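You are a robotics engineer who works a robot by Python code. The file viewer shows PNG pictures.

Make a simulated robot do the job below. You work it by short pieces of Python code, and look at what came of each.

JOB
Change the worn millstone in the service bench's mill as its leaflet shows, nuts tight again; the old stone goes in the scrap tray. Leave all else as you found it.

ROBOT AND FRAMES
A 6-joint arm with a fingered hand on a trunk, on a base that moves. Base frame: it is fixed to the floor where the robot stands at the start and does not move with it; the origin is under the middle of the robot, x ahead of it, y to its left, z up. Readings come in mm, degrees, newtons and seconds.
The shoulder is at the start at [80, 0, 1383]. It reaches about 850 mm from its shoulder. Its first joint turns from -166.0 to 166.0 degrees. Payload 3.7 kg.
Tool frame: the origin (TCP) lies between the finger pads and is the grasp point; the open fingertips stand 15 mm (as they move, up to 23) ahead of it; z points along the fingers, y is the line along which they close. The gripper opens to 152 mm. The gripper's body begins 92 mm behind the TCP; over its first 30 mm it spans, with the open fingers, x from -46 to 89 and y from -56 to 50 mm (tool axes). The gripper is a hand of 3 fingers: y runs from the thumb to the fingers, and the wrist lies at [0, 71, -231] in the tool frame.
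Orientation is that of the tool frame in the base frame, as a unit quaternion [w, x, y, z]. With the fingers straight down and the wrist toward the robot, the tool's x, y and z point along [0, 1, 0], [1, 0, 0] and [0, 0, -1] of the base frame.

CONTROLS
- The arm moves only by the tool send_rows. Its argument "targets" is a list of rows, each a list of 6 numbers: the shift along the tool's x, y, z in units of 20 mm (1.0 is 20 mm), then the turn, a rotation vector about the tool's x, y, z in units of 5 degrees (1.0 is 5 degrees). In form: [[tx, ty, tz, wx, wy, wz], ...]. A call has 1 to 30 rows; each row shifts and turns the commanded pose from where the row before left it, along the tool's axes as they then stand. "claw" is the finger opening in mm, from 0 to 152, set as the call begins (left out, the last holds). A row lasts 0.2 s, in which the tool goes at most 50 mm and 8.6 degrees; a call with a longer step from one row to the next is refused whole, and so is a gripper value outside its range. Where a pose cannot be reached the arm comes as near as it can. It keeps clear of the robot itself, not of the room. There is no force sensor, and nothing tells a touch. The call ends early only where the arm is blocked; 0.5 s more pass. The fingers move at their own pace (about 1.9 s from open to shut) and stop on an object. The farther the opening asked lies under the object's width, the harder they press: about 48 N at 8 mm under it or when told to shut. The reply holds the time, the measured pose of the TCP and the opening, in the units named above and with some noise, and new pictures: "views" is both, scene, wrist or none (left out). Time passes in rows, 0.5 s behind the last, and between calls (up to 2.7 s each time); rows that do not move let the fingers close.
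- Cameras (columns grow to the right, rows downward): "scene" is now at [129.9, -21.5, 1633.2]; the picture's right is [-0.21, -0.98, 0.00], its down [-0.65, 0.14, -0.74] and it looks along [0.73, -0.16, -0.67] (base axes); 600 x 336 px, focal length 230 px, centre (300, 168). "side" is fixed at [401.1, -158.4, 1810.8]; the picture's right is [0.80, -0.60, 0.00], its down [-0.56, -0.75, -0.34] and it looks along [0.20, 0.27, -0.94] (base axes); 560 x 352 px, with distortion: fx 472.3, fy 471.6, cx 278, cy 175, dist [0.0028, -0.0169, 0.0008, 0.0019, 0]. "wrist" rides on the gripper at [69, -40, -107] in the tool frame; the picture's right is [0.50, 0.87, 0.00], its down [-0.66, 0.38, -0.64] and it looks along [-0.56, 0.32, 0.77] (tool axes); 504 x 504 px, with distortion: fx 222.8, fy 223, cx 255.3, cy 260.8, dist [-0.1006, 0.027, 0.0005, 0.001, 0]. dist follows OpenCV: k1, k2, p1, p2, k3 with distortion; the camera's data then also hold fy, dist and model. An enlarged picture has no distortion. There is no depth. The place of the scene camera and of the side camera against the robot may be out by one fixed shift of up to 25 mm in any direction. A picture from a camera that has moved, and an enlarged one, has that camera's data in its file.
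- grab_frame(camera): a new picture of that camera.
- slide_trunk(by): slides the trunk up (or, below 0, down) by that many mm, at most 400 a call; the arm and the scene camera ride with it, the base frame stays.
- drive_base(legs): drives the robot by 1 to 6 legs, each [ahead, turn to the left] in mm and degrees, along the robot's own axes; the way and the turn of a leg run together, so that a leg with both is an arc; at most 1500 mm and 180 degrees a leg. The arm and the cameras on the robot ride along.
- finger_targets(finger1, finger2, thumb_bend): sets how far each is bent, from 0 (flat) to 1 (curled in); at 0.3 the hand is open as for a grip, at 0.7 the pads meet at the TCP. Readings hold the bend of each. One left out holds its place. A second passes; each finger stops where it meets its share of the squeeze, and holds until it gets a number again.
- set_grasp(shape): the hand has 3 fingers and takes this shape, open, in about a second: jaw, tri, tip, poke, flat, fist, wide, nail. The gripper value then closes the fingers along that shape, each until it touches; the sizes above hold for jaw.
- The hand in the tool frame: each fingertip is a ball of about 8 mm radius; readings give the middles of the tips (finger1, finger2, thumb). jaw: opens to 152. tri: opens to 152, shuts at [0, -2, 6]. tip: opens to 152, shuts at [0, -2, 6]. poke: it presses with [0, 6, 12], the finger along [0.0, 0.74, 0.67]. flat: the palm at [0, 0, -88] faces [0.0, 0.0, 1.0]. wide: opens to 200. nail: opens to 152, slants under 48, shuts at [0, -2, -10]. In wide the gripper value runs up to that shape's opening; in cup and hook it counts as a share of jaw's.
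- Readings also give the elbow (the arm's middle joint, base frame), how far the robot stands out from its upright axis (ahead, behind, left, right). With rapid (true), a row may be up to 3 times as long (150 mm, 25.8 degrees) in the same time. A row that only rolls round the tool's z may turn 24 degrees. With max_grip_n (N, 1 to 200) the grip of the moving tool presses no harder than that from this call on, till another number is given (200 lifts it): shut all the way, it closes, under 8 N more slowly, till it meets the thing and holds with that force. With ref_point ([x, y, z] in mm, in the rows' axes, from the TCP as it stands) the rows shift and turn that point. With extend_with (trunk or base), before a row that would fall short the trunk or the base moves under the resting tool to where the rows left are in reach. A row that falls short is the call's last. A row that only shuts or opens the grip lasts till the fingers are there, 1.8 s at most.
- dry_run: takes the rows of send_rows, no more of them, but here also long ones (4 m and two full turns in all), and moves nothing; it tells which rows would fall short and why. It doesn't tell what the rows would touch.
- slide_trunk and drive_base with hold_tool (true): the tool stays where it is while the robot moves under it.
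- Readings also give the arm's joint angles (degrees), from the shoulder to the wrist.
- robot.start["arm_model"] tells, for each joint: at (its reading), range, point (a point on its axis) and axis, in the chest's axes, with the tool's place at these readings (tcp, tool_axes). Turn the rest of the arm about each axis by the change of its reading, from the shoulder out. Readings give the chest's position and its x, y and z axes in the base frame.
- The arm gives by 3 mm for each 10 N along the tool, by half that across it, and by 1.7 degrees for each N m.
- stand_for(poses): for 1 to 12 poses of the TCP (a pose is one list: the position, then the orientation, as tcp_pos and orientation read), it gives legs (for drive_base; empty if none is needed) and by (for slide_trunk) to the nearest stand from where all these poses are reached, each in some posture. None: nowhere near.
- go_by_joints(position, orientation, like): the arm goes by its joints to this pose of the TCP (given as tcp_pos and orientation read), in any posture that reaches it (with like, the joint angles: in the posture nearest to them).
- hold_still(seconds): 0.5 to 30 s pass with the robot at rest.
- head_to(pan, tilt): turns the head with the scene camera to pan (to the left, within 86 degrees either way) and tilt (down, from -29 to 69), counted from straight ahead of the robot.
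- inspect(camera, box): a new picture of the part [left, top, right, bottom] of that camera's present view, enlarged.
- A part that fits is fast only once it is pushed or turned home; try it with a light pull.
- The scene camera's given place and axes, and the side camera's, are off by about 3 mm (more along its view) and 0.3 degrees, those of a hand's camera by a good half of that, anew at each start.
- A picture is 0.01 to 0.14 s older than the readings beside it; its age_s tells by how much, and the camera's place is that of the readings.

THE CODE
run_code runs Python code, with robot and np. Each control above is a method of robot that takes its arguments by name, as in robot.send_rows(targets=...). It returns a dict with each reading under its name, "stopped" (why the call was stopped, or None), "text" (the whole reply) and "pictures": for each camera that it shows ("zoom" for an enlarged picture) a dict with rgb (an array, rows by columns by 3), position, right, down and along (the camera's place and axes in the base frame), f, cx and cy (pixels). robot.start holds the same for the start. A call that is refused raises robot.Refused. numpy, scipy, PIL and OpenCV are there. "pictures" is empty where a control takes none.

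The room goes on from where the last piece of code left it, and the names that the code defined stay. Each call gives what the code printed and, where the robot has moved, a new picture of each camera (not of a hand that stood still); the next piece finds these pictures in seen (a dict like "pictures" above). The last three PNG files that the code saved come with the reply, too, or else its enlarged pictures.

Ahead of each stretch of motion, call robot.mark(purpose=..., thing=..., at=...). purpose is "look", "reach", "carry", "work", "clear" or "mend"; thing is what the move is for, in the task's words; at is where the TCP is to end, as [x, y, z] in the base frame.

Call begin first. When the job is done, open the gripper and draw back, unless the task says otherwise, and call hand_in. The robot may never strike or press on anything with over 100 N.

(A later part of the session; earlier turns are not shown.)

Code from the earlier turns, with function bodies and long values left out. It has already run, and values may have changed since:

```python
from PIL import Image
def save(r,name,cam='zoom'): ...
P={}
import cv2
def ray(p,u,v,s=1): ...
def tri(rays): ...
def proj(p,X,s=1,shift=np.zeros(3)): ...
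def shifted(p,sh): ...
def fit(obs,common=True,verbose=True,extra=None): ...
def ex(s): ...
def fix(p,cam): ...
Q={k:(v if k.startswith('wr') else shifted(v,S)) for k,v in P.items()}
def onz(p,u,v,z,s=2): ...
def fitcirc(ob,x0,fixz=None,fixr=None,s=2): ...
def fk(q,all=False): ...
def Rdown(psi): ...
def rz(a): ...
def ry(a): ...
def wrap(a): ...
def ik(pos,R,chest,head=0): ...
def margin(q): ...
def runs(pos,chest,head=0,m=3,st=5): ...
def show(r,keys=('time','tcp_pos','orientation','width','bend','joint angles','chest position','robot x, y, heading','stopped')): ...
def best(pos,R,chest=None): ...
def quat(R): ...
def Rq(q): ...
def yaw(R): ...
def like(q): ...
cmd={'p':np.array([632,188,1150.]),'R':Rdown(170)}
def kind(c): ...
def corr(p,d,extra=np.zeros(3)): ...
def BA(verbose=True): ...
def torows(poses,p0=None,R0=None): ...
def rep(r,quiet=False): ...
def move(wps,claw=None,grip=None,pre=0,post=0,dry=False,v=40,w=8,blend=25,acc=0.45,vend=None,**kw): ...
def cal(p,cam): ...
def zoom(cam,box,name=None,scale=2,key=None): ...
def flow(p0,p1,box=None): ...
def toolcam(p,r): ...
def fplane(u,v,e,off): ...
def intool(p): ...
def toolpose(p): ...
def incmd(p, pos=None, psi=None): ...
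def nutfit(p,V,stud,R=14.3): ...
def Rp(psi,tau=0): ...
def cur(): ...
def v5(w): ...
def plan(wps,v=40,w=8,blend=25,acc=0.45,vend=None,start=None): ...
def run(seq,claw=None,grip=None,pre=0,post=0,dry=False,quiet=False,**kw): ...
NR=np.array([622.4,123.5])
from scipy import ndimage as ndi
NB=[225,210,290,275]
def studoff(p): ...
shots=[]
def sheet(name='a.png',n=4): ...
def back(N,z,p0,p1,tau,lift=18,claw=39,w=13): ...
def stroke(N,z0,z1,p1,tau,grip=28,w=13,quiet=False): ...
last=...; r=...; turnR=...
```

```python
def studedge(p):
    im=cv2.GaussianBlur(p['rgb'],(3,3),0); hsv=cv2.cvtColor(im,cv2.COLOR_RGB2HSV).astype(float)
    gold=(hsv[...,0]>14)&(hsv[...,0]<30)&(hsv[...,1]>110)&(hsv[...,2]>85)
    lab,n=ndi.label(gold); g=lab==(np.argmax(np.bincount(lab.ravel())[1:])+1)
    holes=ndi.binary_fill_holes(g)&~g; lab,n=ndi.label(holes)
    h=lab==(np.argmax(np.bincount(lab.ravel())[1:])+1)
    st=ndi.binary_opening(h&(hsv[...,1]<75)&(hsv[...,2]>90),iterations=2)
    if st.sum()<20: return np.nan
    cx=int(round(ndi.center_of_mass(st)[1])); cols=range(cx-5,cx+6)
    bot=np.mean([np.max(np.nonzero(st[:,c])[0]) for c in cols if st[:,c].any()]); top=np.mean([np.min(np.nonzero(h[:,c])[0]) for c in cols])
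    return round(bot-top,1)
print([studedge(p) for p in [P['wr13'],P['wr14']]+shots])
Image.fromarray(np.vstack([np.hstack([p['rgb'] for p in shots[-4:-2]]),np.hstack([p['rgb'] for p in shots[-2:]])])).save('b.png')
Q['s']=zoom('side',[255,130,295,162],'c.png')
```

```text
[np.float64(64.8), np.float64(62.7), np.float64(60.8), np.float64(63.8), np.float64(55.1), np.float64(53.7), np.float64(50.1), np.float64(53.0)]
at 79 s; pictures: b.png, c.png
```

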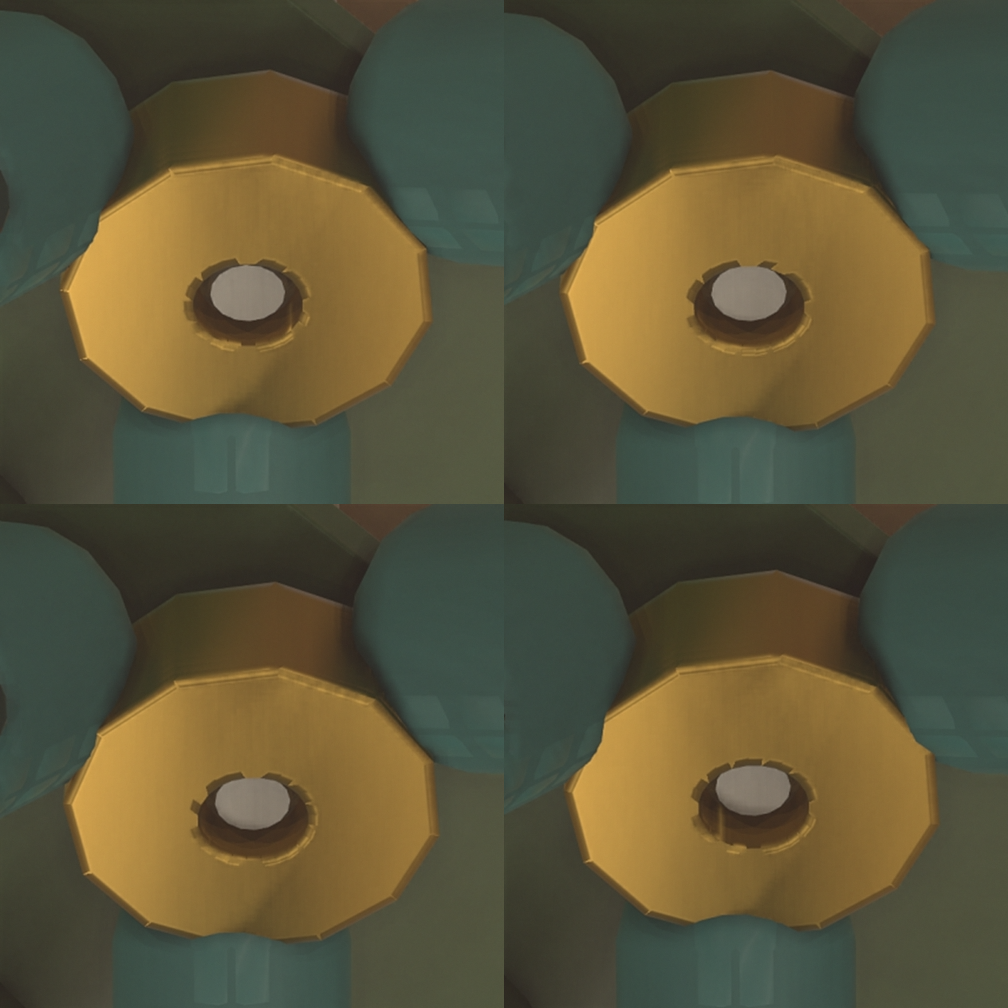

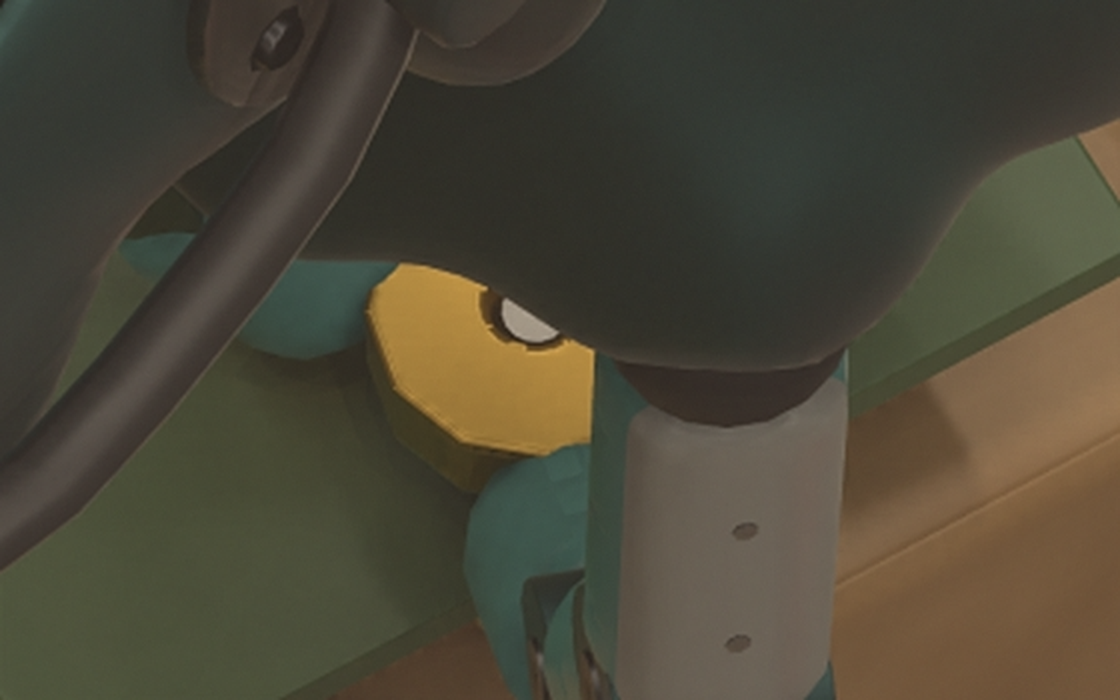

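```python
def depth(p):
    im=cv2.GaussianBlur(p['rgb'],(3,3),0); hsv=cv2.cvtColor(im,cv2.COLOR_RGB2HSV).astype(float)
    gold=(hsv[...,0]>14)&(hsv[...,0]<30)&(hsv[...,1]>110)&(hsv[...,2]>105)
    lab,n=ndi.label(gold); g=lab==(np.argmax(np.bincount(lab.ravel())[1:])+1)
    F=ndi.binary_fill_holes(g); holes=F&~g; lab,n=ndi.label(holes)
    h=lab==(np.argmax(np.bincount(lab.ravel())[1:])+1)
    st=ndi.binary_opening(h&(hsv[...,1]<85)&(hsv[...,2]>85),iterations=2)
    if st.sum()<20: return np.nan
    cx=int(round(ndi.center_of_mass(st)[1])); cols=range(cx-5,cx+6)
    bot=np.mean([np.max(np.nonzero(st[:,c])[0]) for c in cols if st[:,c].any()])
    return float(round(bot-ndi.center_of_mass(h)[0],1))
print([depth(p) for p in [P['wr13'],P['wr14']]+shots])
last=depth(shots[-1])
for i in range(4):
    z=987.8+turnR/360*1.1
    back(NR,z,185,95,5)
    r=stroke(NR,z,z+3.3,185,5); turnR+=90
    p=zoom('wrist',NB); shots.append(p); d=depth(p); print(turnR,d)
    if not d>last-6: break
    last=d
def sheet(name='b.png'):
    Image.fromarray(np.vstack([np.hstack([p['rgb'] for p in shots[-4:-2]]),np.hstack([p['rgb'] for p in shots[-2:]])])).save(name)
sheet('a.png')
```

```text
[28.5, 26.3, 24.4, 22.3, 18.9, 16.1, 13.3, 11.2]
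t 84.5 cmd [622.4 123.5 993.3] 185.0 dp [ 0.4  0.4 -2. ] drot [-0.25, 0.14, 0.04] w 28.9 q [-15.3, 15.4, 0.0, 96.6, -3.1, -74.5, -168.3] cz 1479.3 stop None
810 8.2
t 90.8 cmd [622.4 123.5 993.6] 185.0 dp [ 0.2  1.1 -3.1] drot [-0.58, 0.13, -0.11] w 25.7 q [-15.4, 15.5, 0.0, 96.5, -3.6, -74.7, -168.2] cz 1477.2 stop None
900 5.0
t 97.1 cmd [622.4 123.5 993.8] 185.0 dp [ 2.1  1.4 -4. ] drot [-0.07, -0.02, 0.28] w 22.6 q [-15.1, 15.4, 0.0, 96.8, -2.7, -74.4, -168.7] cz 1478.6 stop None
990 2.8
t 103.4 cmd [622.4 123.5 994.1] 185.0 dp [ 1.   1.8 -3.9] drot [-0.24, -0.02, 0.03] w 22.6 q [-15.3, 15.3, 0.0, 96.6, -3.2, -74.2, -168.3] cz 1478.4 stop None
1080 -0.3
at 103 s; pictures: scene, wrist, side, a.png
```

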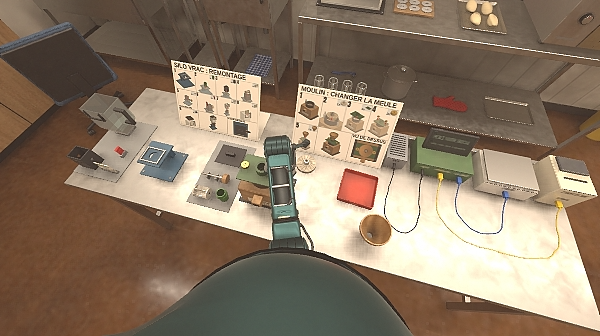

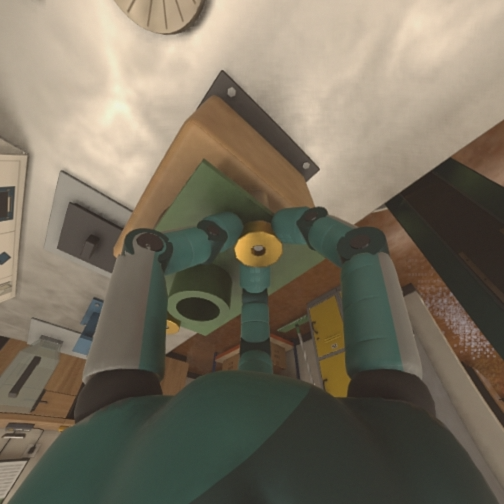

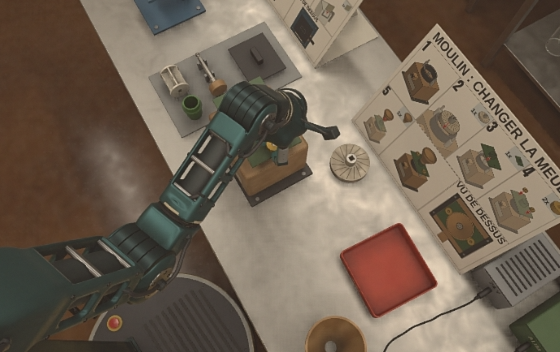

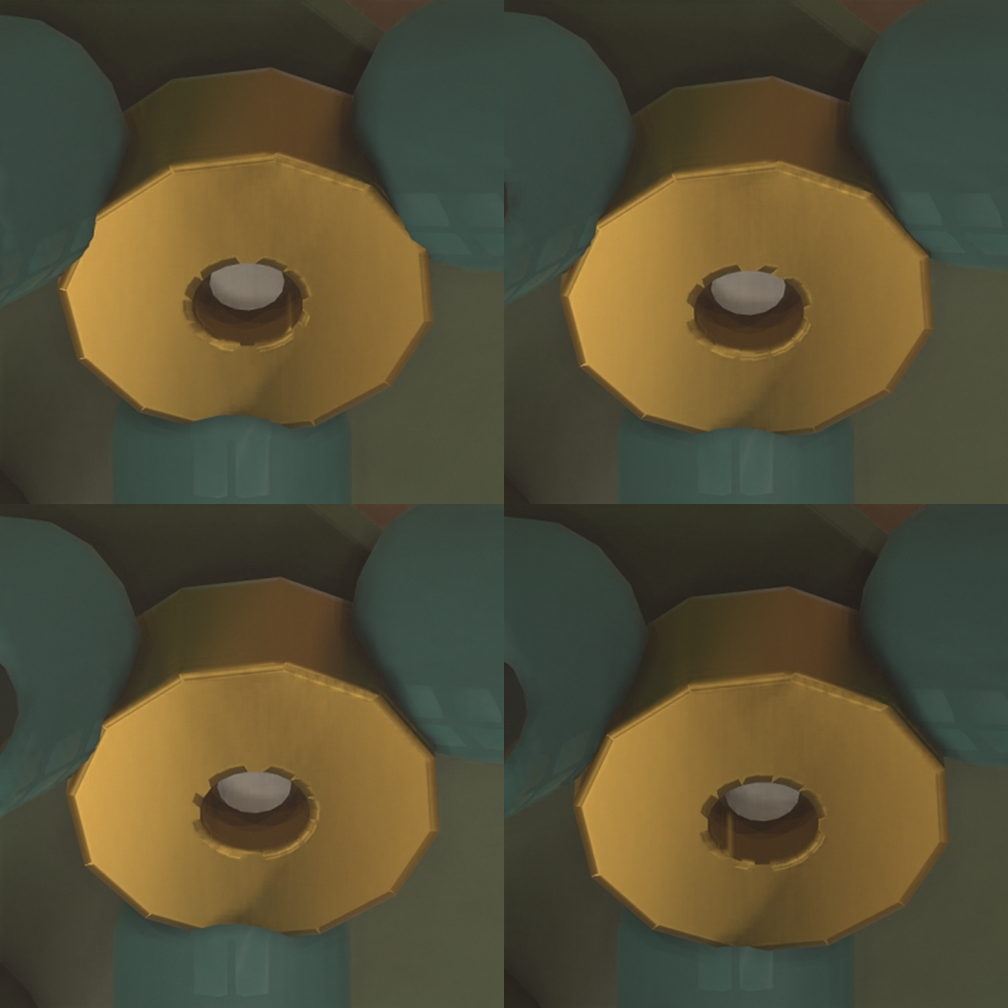

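```python
last=depth(shots[-1])
for i in range(6):
    z=987.8+turnR/360*1.5
    back(NR,z,185,95,5,lift=max(18-turnR/360*1.5,8))
    r=stroke(NR,z,z+3.0,185,5); turnR+=90
    p=zoom('wrist',NB); shots.append(p); d=depth(p); print(turnR,d)
    if not (last-5.5<d<last-1): break
    last=d
sheet('b.png')
```

```text
t 109.4 cmd [622.4 123.5 995.3] 185.0 dp [ 0.4  0.9 -3. ] drot [0.07, 0.31, 0.12] w 28.6 q [-15.0, 15.5, 0.0, 96.8, -2.7, -74.8, -168.5] cz 1478.6 stop None
1170 -3.1
t 115.3 cmd [622.4 123.5 995.7] 185.0 dp [ 1.9  1.2 -1.7] drot [0.01, -0.1, 0.11] w 24.8 q [-15.1, 15.4, 0.0, 97.2, -2.9, -74.8, -168.5] cz 1478.4 stop None
1260 -5.0
t 121.7 cmd [622.4 123.5 996. ] 185.0 dp [ 1.2  0.1 -2.8] drot [0.08, 0.15, 0.19] w 24.6 q [-15.0, 15.6, 0.0, 97.0, -2.6, -74.9, -168.7] cz 1478.8 stop None
1350 -9.3
t 127.9 cmd [622.4 123.5 996.4] 185.0 dp [ 1.7  1.2 -3.1] drot [-0.16, -0.1, -0.13] w 25.7 q [-15.2, 15.5, 0.0, 97.2, -3.2, -74.9, -168.4] cz 1478.6 stop None
1440 -11.9
t 134.0 cmd [622.4 123.5 996.8] 185.0 dp [1.  0.7 0.1] drot [-0.08, -0.17, -0.14] w 27.6 q [-15.1, 15.6, 0.0, 97.6, -3.0, -75.3, -168.4] cz 1478.7 stop None
1530 nan
at 134 s; pictures: scene, wrist, side, b.png
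```

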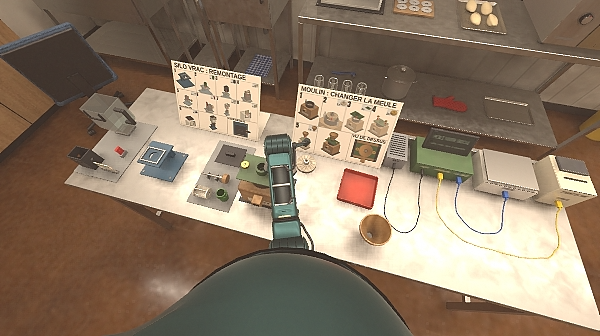

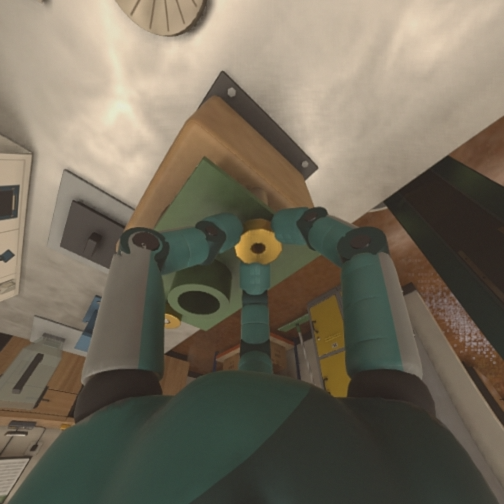

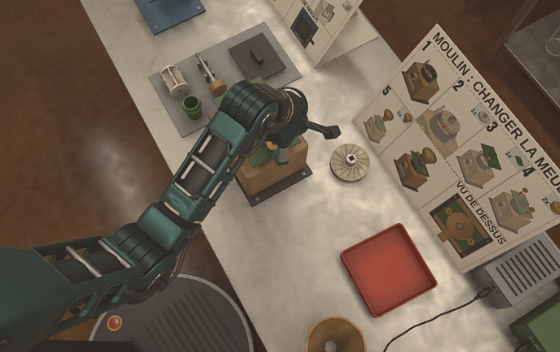

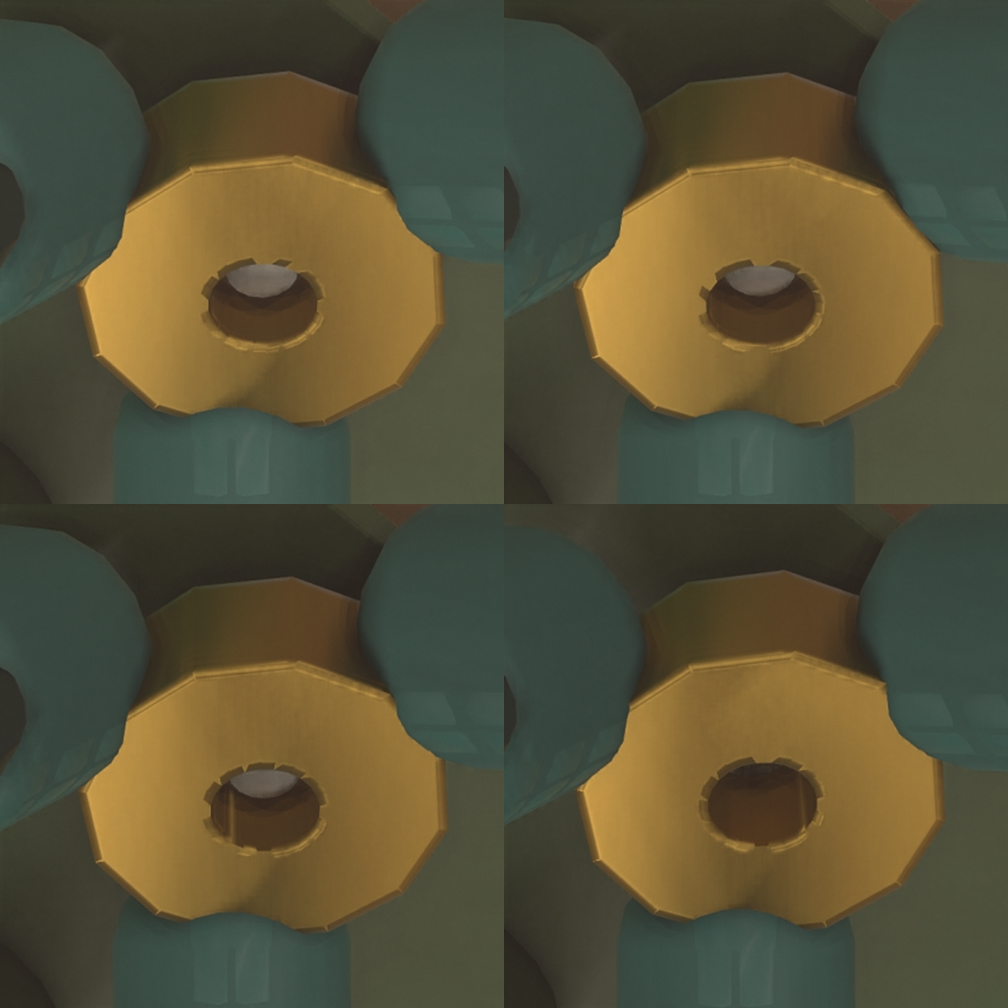

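```python
N1=np.array([585.,15.]); N2=np.array([575.,-55.])
robot.mark(purpose='carry',thing='right nut',at=[585,15,816])
seq=plan([([*NR,1014],185,5)],v=8,vend=1)
seq+=plan([([*NR,1030],183,5),([600,35,1020],170,5),([*N1,930],160,5),([*N1,824],160,5)],start=seq[-1],v=38,blend=30,vend=0.25)
r=run(seq); print(r['fingertips'])
Q['w']=zoom('wrist',NB,'a.png',key='wr15'); Q['s']=zoom('side',[235,120,315,185],'b.png',key='sd15')
```

```text
t 137.1 cmd [585.  15. 824.] 160.0 dp [-1.4 -2.2 -0.4] drot [-0.18, 0.36, -0.12] w 27.7 q [-2.9, 7.1, 0.0, 71.5, -15.6, -43.5, -147.5] cz 1477.8 stop None
[[18.0, 11.5, 4.7], [-15.7, 9.2, 3.8], [0.0, -16.4, 4.2]]
at 137 s; pictures: scene, wrist, side, a.png, b.png
```

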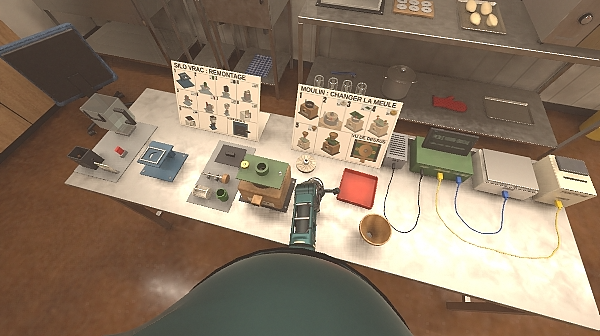

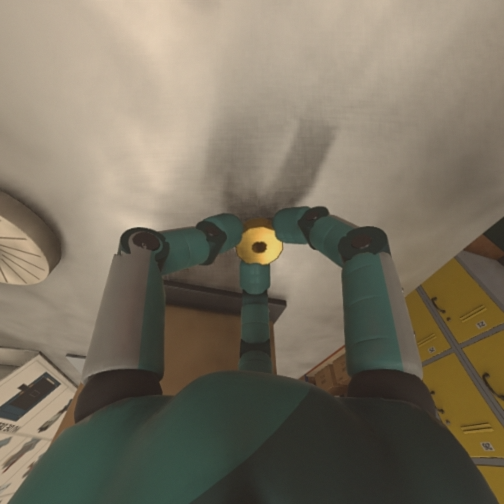

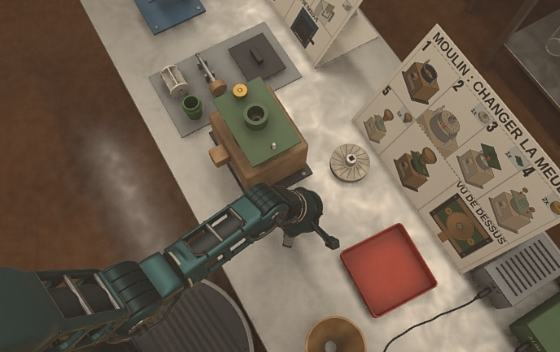

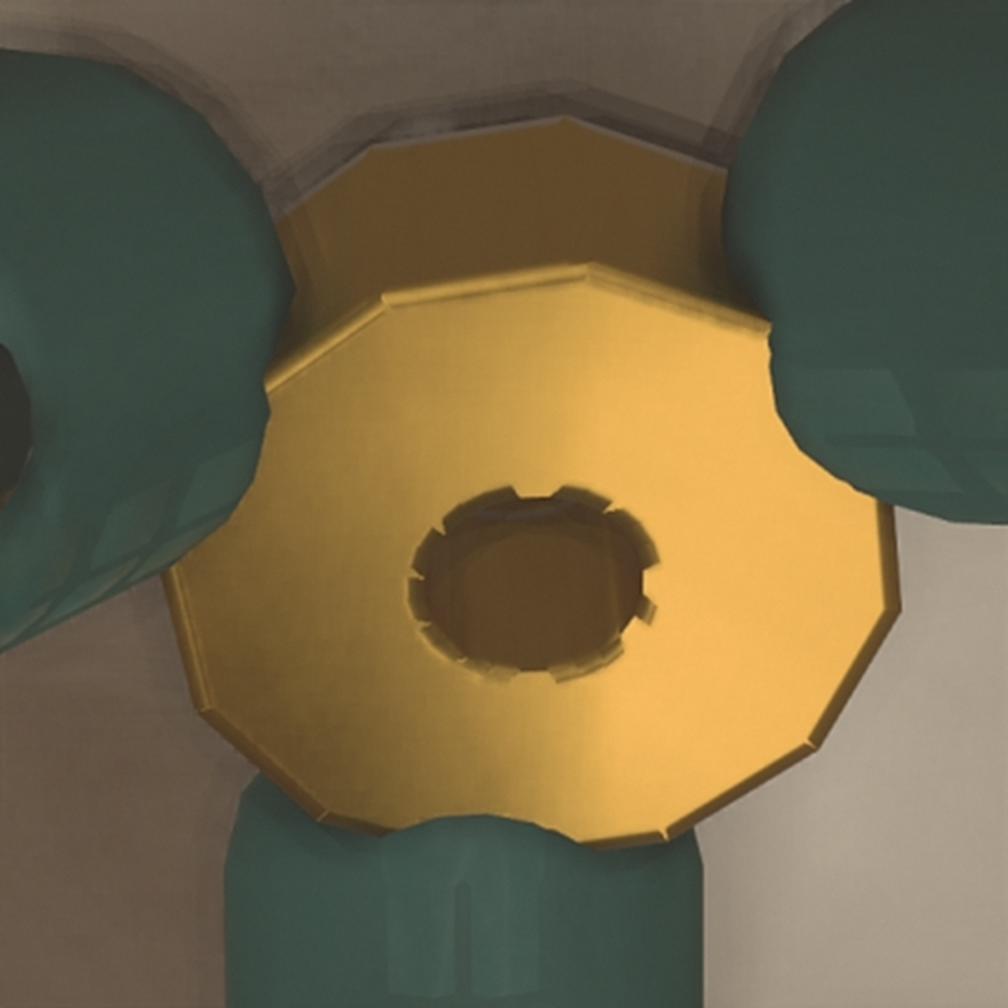

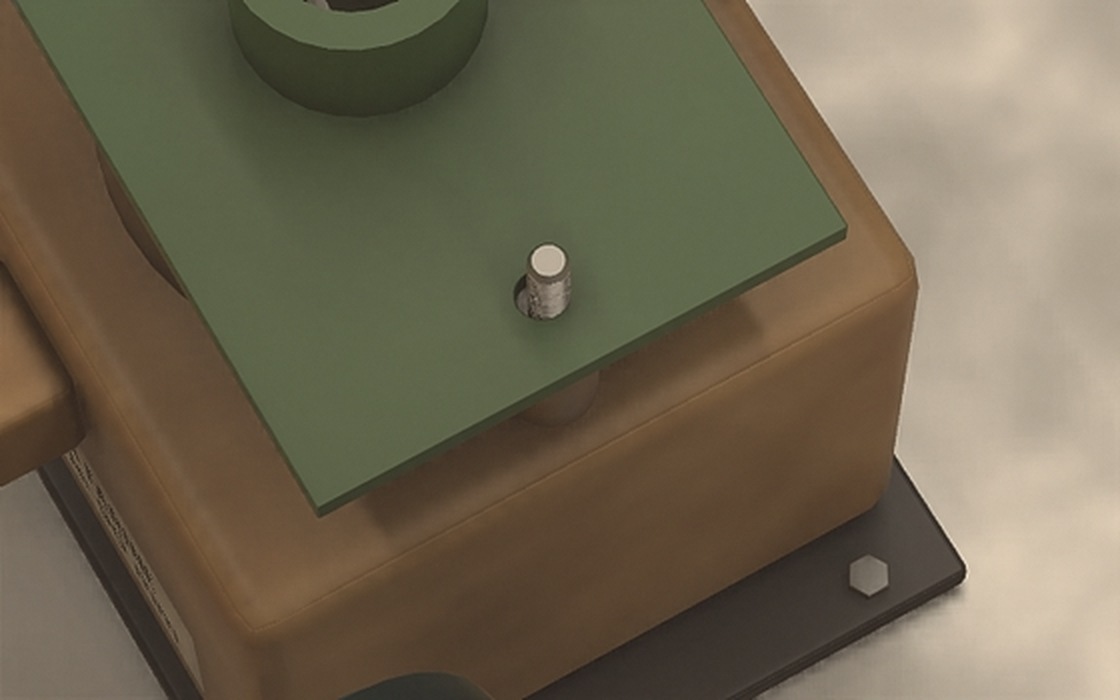

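```python
r=move([([*N1,815.5],160,2)],v=4); print(r['fingertips'])
Q['w']=zoom('wrist',NB,'a.png',key='wr16')
```

```text
t 138.4 cmd [585.   15.  815.5] 160.0 dp [-1.8 -3.   1.4] drot [-0.11, 0.39, 0.06] w 27.6 q [-5.0, 7.3, 0.0, 69.0, -21.7, -41.9, -142.6] cz 1477.8 stop None
[[18.0, 11.5, 4.7], [-15.7, 9.2, 3.8], [0.0, -16.4, 4.2]]
at 138 s; pictures: scene, wrist, side, a.png
```

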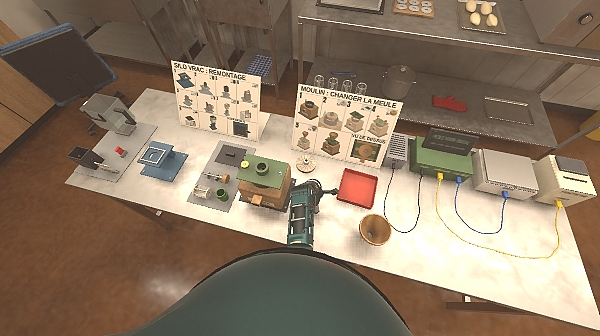

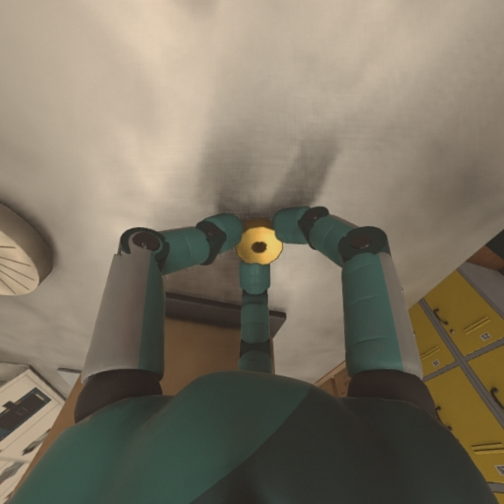

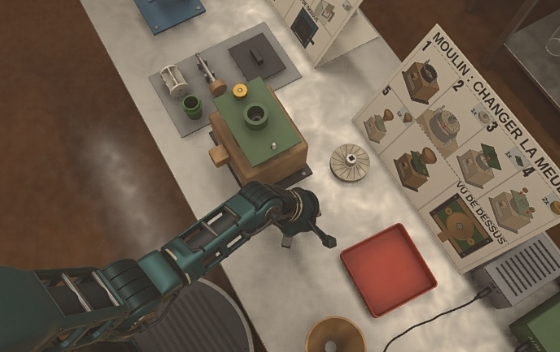

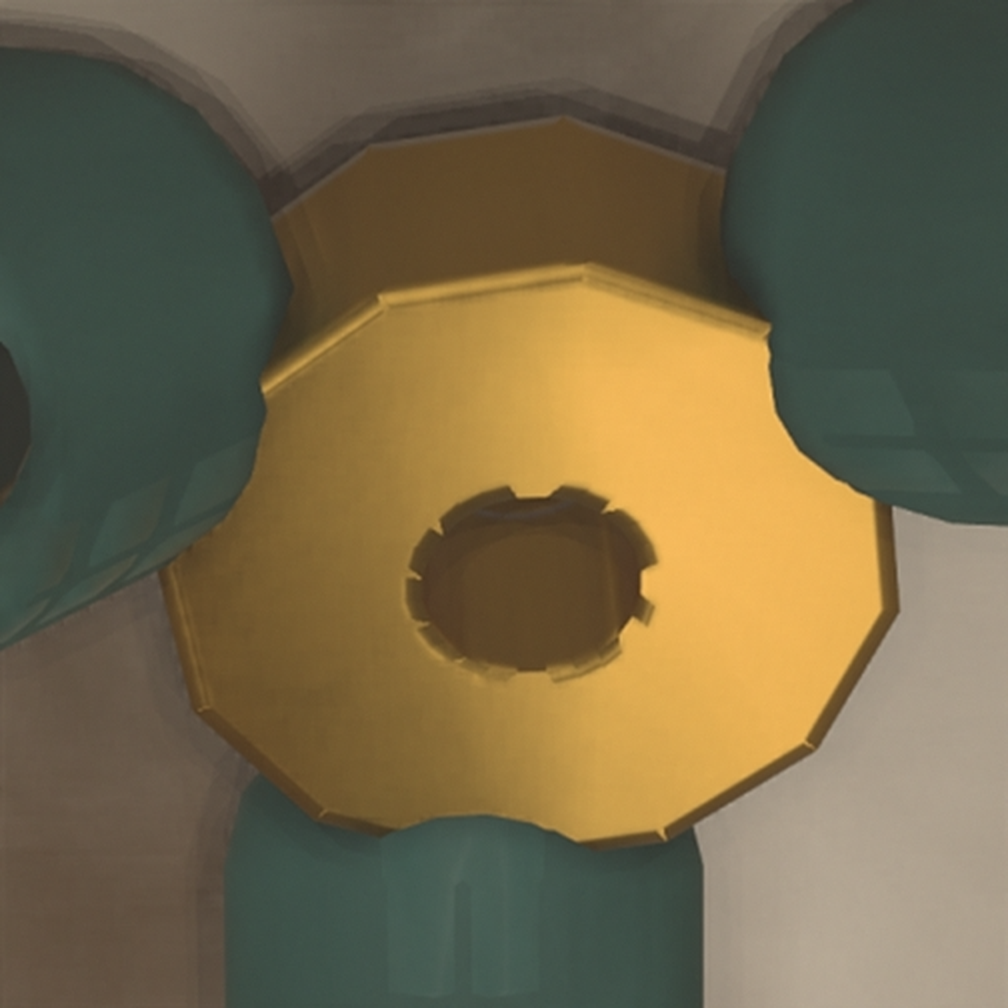

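```python
robot.mark(purpose='clear',thing='right nut',at=[585,15,850])
s0=np.r_[N1,817,160,2]
r=run([s0,s0]+plan([([*N1,845],160,0)],v=20,start=s0),claw=42)
Q['w']=zoom('wrist',[205,170,305,270],'a.png',key='wr17'); P['wr17cmd']=cur()
```

```text
t 139.9 cmd [585.  15. 845.] 160.0 dp [-1.3 -3.1  0.6] drot [0.08, 0.48, -0.11] w 42.1 q [-6.4, 5.7, 0.0, 77.6, -22.2, -49.0, -144.0] cz 1477.8 stop None
at 140 s; pictures: scene, wrist, side, a.png
```

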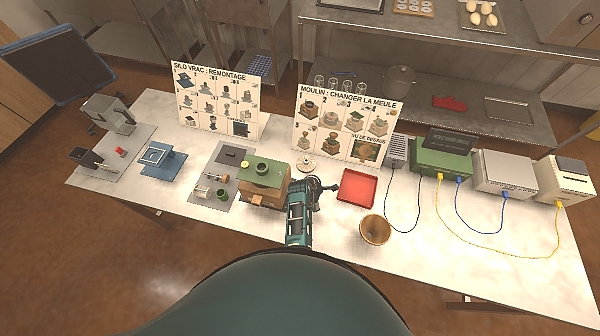

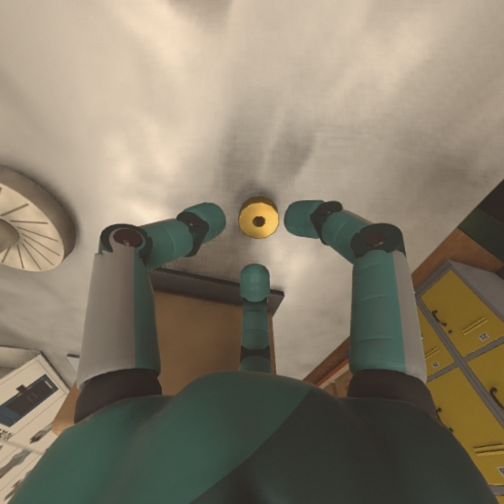

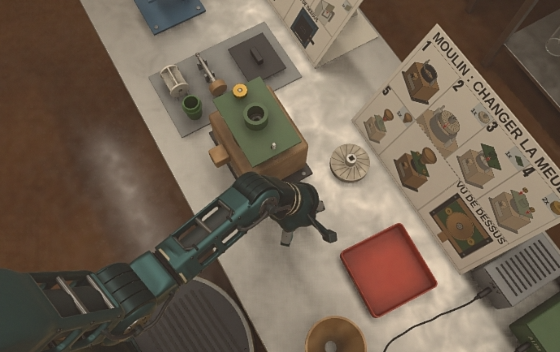

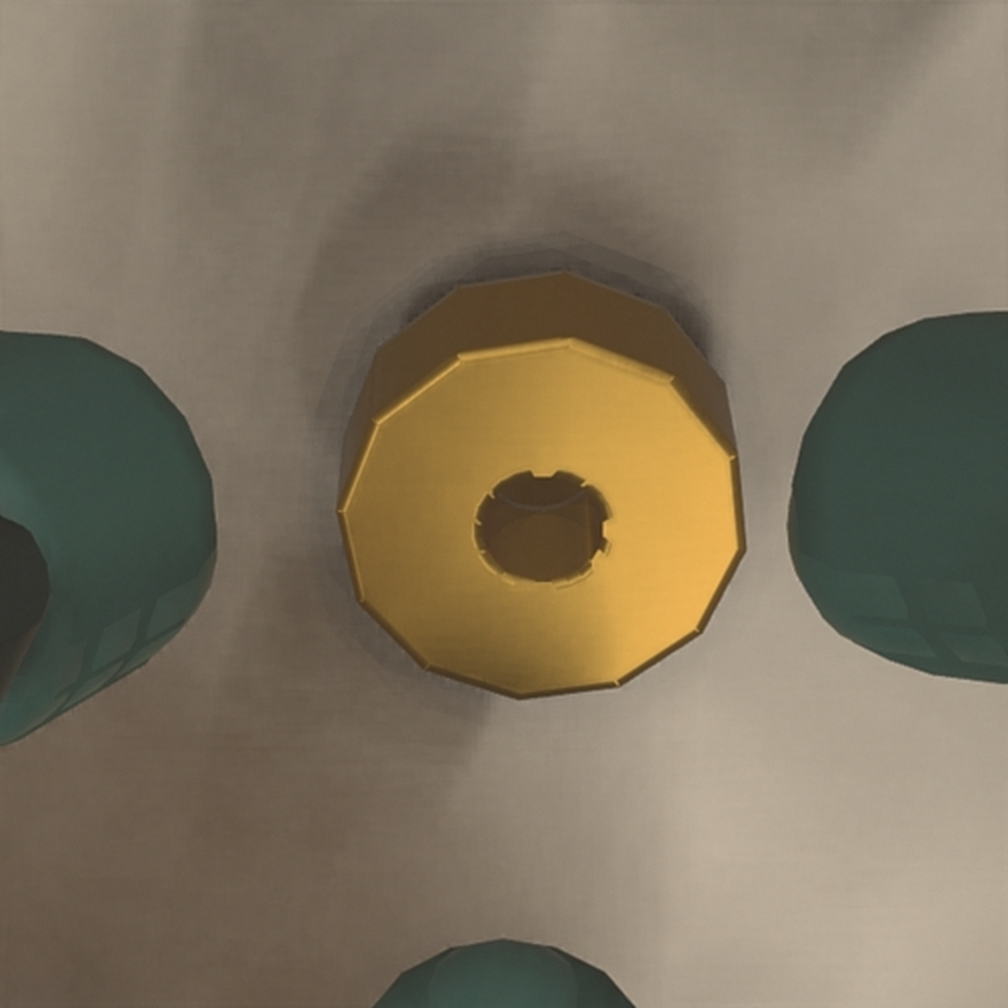

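```python
V=[(460,355),(572,338),(673,375),(735,457),(745,548),(702,633),(620,686),(523,699),(425,669),(358,601),(338,512),(376,420)]
wc=incmd(P['wr17']); print(fitcirc([(wc,V)],[585,15,815,15],fixr=15.0),fitcirc([(Q['w'],V)],[585,15,815,15],fixr=15.0)); print(r['text'])
c,_=fitcirc([(intool(P['wr17']),V)],[0,0,30,15],fixr=15.0); print(c)
for uv in [(458,287),(565,271),(664,306)]:
    o,d=ray(intool(P['wr17']),*uv,2)
    zs=np.linspace(35,60,251); rr=[np.linalg.norm((o+d*(z-o[2])/d[2])[:2]-c[:2]) for z in zs]; print('nut height',zs[np.argmin(np.abs(np.array(rr)-15))]-c[2])
N1c=fitcirc([(wc,V)],[585,15,815,15],fixr=15.0)[0]
NL=np.array([638.4,259.1])
robot.mark(purpose='reach',thing='left nut',at=[638,259,988])
r=move([([590,20,1010],155),([610,130,1045],135),([*NL,1045],110),([*NL,1012],105)],claw=39,blend=45,vend=0.3)
Q['w']=zoom('wrist',[170,130,340,300],'a.png',key='wr18')
```

```text
(array([582.7,  14.4, 813. ,  15. ]), np.float64(0.08707237724135918)) (array([582.8,  12.1, 812.2,  15. ]), np.float64(0.08279847525543113))
time: 139.9
tcp_pos: [583.7, 11.9, 845.6]
orientation: [-0.003, -0.573, 0.82, 0.003]
width: 42.1
shape: jaw
bend: [0.59, 0.6, 0.59]
fingertips: [[25.9, 15.5, 5.9], [-23.8, 14.5, 5.6], [0.1, -28.6, 5.3]]
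joint angles: [-6.4, 5.7, 0.0, 77.6, -22.2, -49.0, -144.0]
elbow: [264.3, 7.1, 1143.2]
joints allow a turn about the tool's z of: [140.0, -10.0]
trunk travel left (down, up): [-839.0, 1.0]
robot x, y, heading: [113.8, -3.2, 0.5]
stands out: [539.0, 268.0, 304.0, 304.0]
chest position: [116.3, -0.5, 1477.8]
chest axes: [[1.0, 0.0013, -0.0001], [-0.0013, 1.0, 0.0], [0.0001, 0.0, 1.0]]
head pan, tilt: [8.1, 59.9]
[ 1.4  2.  32.  15. ]
nut height 11.351836630863644
nut height 11.251836630863643
nut height 11.551836630863647
t 143.0 cmd [ 638.4  259.1 1012. ] 105.0 dp [-1.7 -3.8  0.7] drot [0.0, 0.0, -0.07] w 39.1 q [-37.4, 45.7, 0.0, 47.1, -38.2, -106.5, -74.2] cz 1477.8 stop None
at 143 s; pictures: scene, wrist, side, a.png
```

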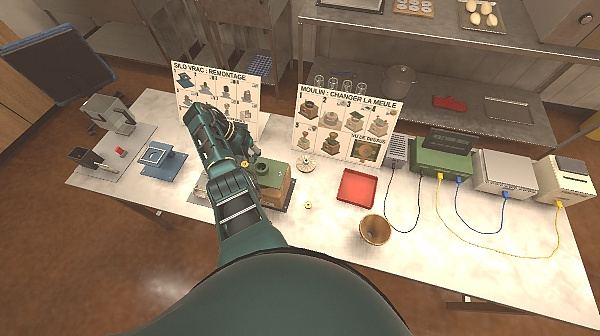

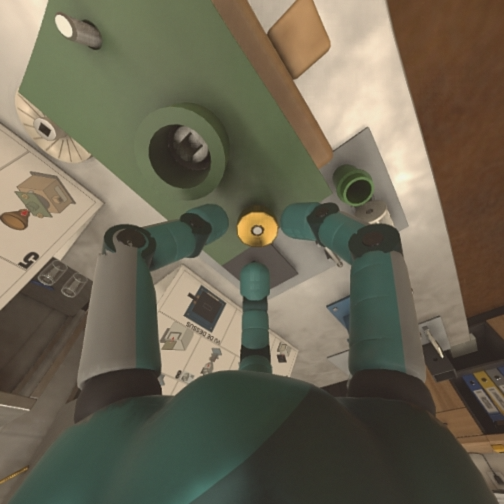

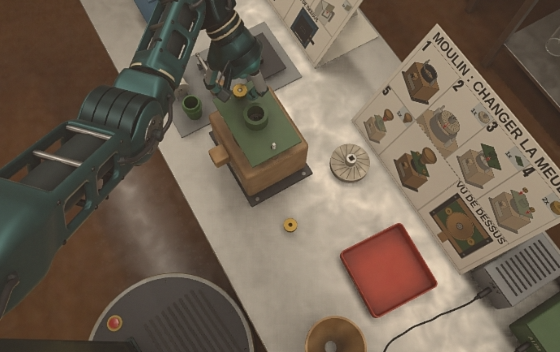

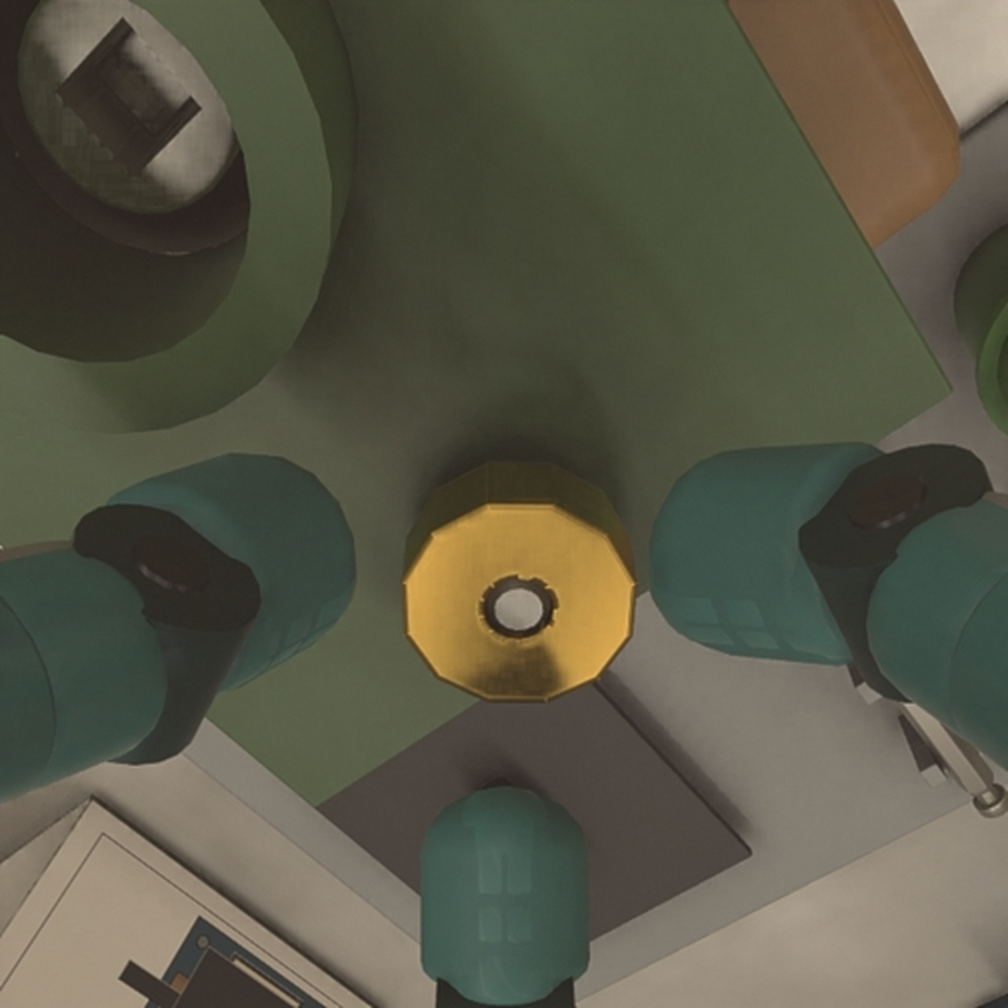

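```python
V=[(486,502),(551,503),(608,533),(637,583),(633,637),(600,678),(545,702),(487,700),(434,675),(404,633),(403,582),(432,531)]
c,e=fitcirc([(intool(P['wr18']),V)],[0,0,25,15],fixr=15.0); print(c,e,'base offset',cmd['R']@c[:3])
print(fitcirc([(Q['w'],V)],[638,259,987,15],fixr=15.0), toolpose(P['wr18'])[0])
for z in (24,25,26,27): print(z,cmd['R']@onz(intool(P['wr18']),519,608,z))
print(r['text'])
print(robot.dry_run(targets=[[0,0,0,0,0,0]])['text'])
Q['s']=zoom('side',[215,60,275,115],'b.png',key='sd18')
print([proj(Q['s'],np.array(r['tcp_pos'])+cmd['R']@t,2) for t in r['fingertips']])
```

```text
[-1.9  2.6 25.3 15. ] 0.09669496048671083 base offset [  1.1   3.  -25.3]
(array([638.3, 257.6, 986.2,  15. ]), np.float64(0.09728742564595785)) [ 637.2  254.6 1011.4]
24 [  0.6   2.4 -24. ]
25 [  1.    2.8 -25. ]
26 [  1.5   3.3 -26. ]
27 [  1.9   3.7 -27. ]
time: 143.0
tcp_pos: [636.7, 255.3, 1012.7]
orientation: [0.0, -0.13, 0.992, 0.0]
width: 39.1
shape: jaw
bend: [0.6, 0.6, 0.6]
fingertips: [[23.7, 14.1, 5.8], [-23.8, 14.5, 5.6], [-0.8, -26.5, 5.7]]
joint angles: [-37.4, 45.7, 0.0, 47.1, -38.2, -106.5, -74.2]
elbow: [409.9, 164.9, 1265.6]
joints allow a turn about the tool's z of: [20.0, -90.0]
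trunk travel left (down, up): [-839.0, 1.0]
robot x, y, heading: [113.8, -3.2, 0.5]
stands out: [577.0, 268.0, 385.0, 304.0]
chest position: [116.3, -0.6, 1477.8]
chest axes: [[1.0, 0.0013, 0.0], [-0.0013, 1.0, 0.0001], [0.0, -0.0001, 1.0]]
head pan, tilt: [8.1, 59.9]
every row is in reach
fingertips at the last pose, as now bent (base frame): [[611.0, 263.0, 1006.0], [658.0, 276.0, 1006.0], [645.0, 230.0, 1006.0]]
[array([319.7, 397.7]), array([516.3, 185.2]), array([625.2, 432.2])]
at 143 s; pictures: scene, wrist, side, b.png
```

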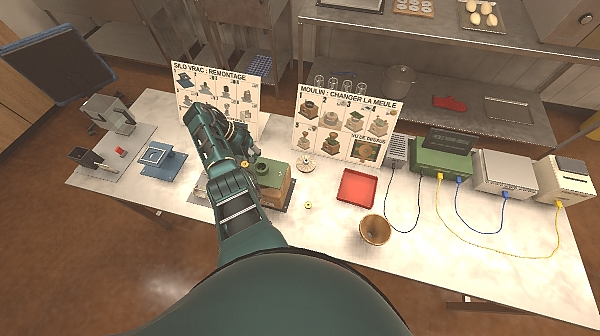

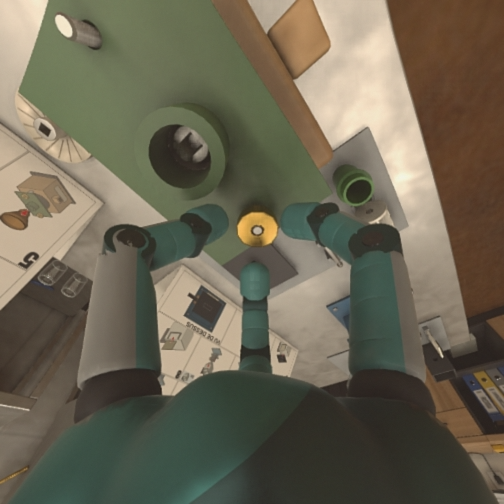

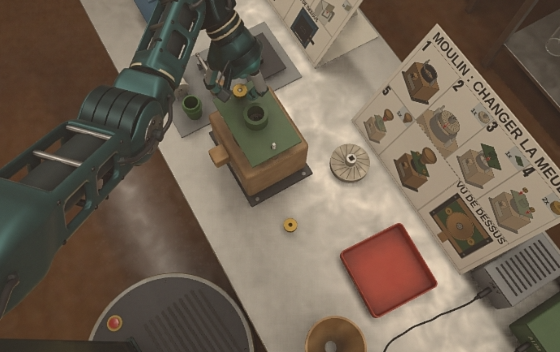

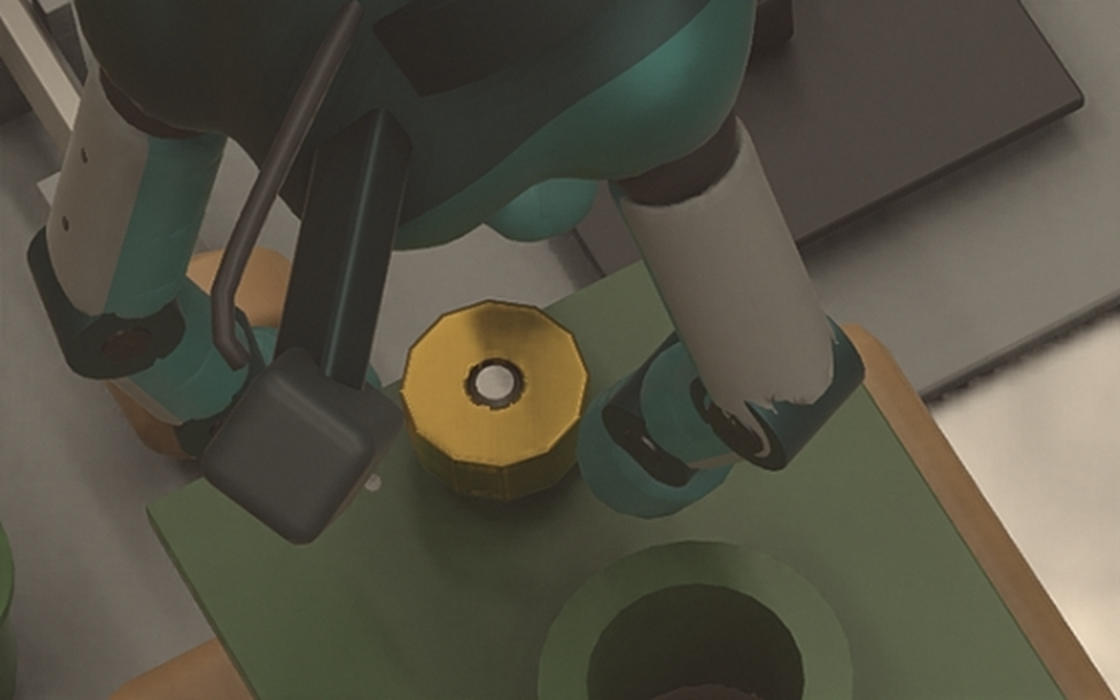

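```python
cmd['p']=np.array([637.3,255.8,1012.]); NL=np.array([638.4,258.8])
r=move([([*NL,1002],105),([*NL,987.6],105)],v=12,blend=4)
Q['w']=zoom('wrist',NB,'a.png'); shots=[Q['w']]; print(depth(Q['w']))
robot.mark(purpose='work',thing='left nut: unscrew',at=[638,259,988])
r=stroke(NL,987.6,988.2,181,0,grip=40); turnL=76; print(r['fingertips'])
Q['w']=zoom('wrist',NB,'b.png'); shots.append(Q['w']); print(depth(Q['w']))
```

```text
t 144.3 cmd [638.4 258.8 987.6] 105.0 dp [ 0.5 -0.9  1.6] drot [0.0, 0.0, 0.06] w 39.1 q [-37.5, 47.9, 0.0, 37.5, -37.1, -100.6, -69.4] cz 1477.8 stop None
33.4
t 147.0 cmd [638.4 258.8 988.2] 181.0 dp [-1.3  1.7 -0.5] drot [-0.41, 0.24, 0.13] w 30.5 q [-34.8, 27.9, 0.0, 75.1, -22.5, -70.0, -145.0] cz 1479.3 stop None
[[16.5, 9.6, 4.3], [-16.6, 10.0, 4.2], [0.4, -18.6, 4.3]]
79.8
at 147 s; pictures: scene, wrist, side, a.png, b.png
```

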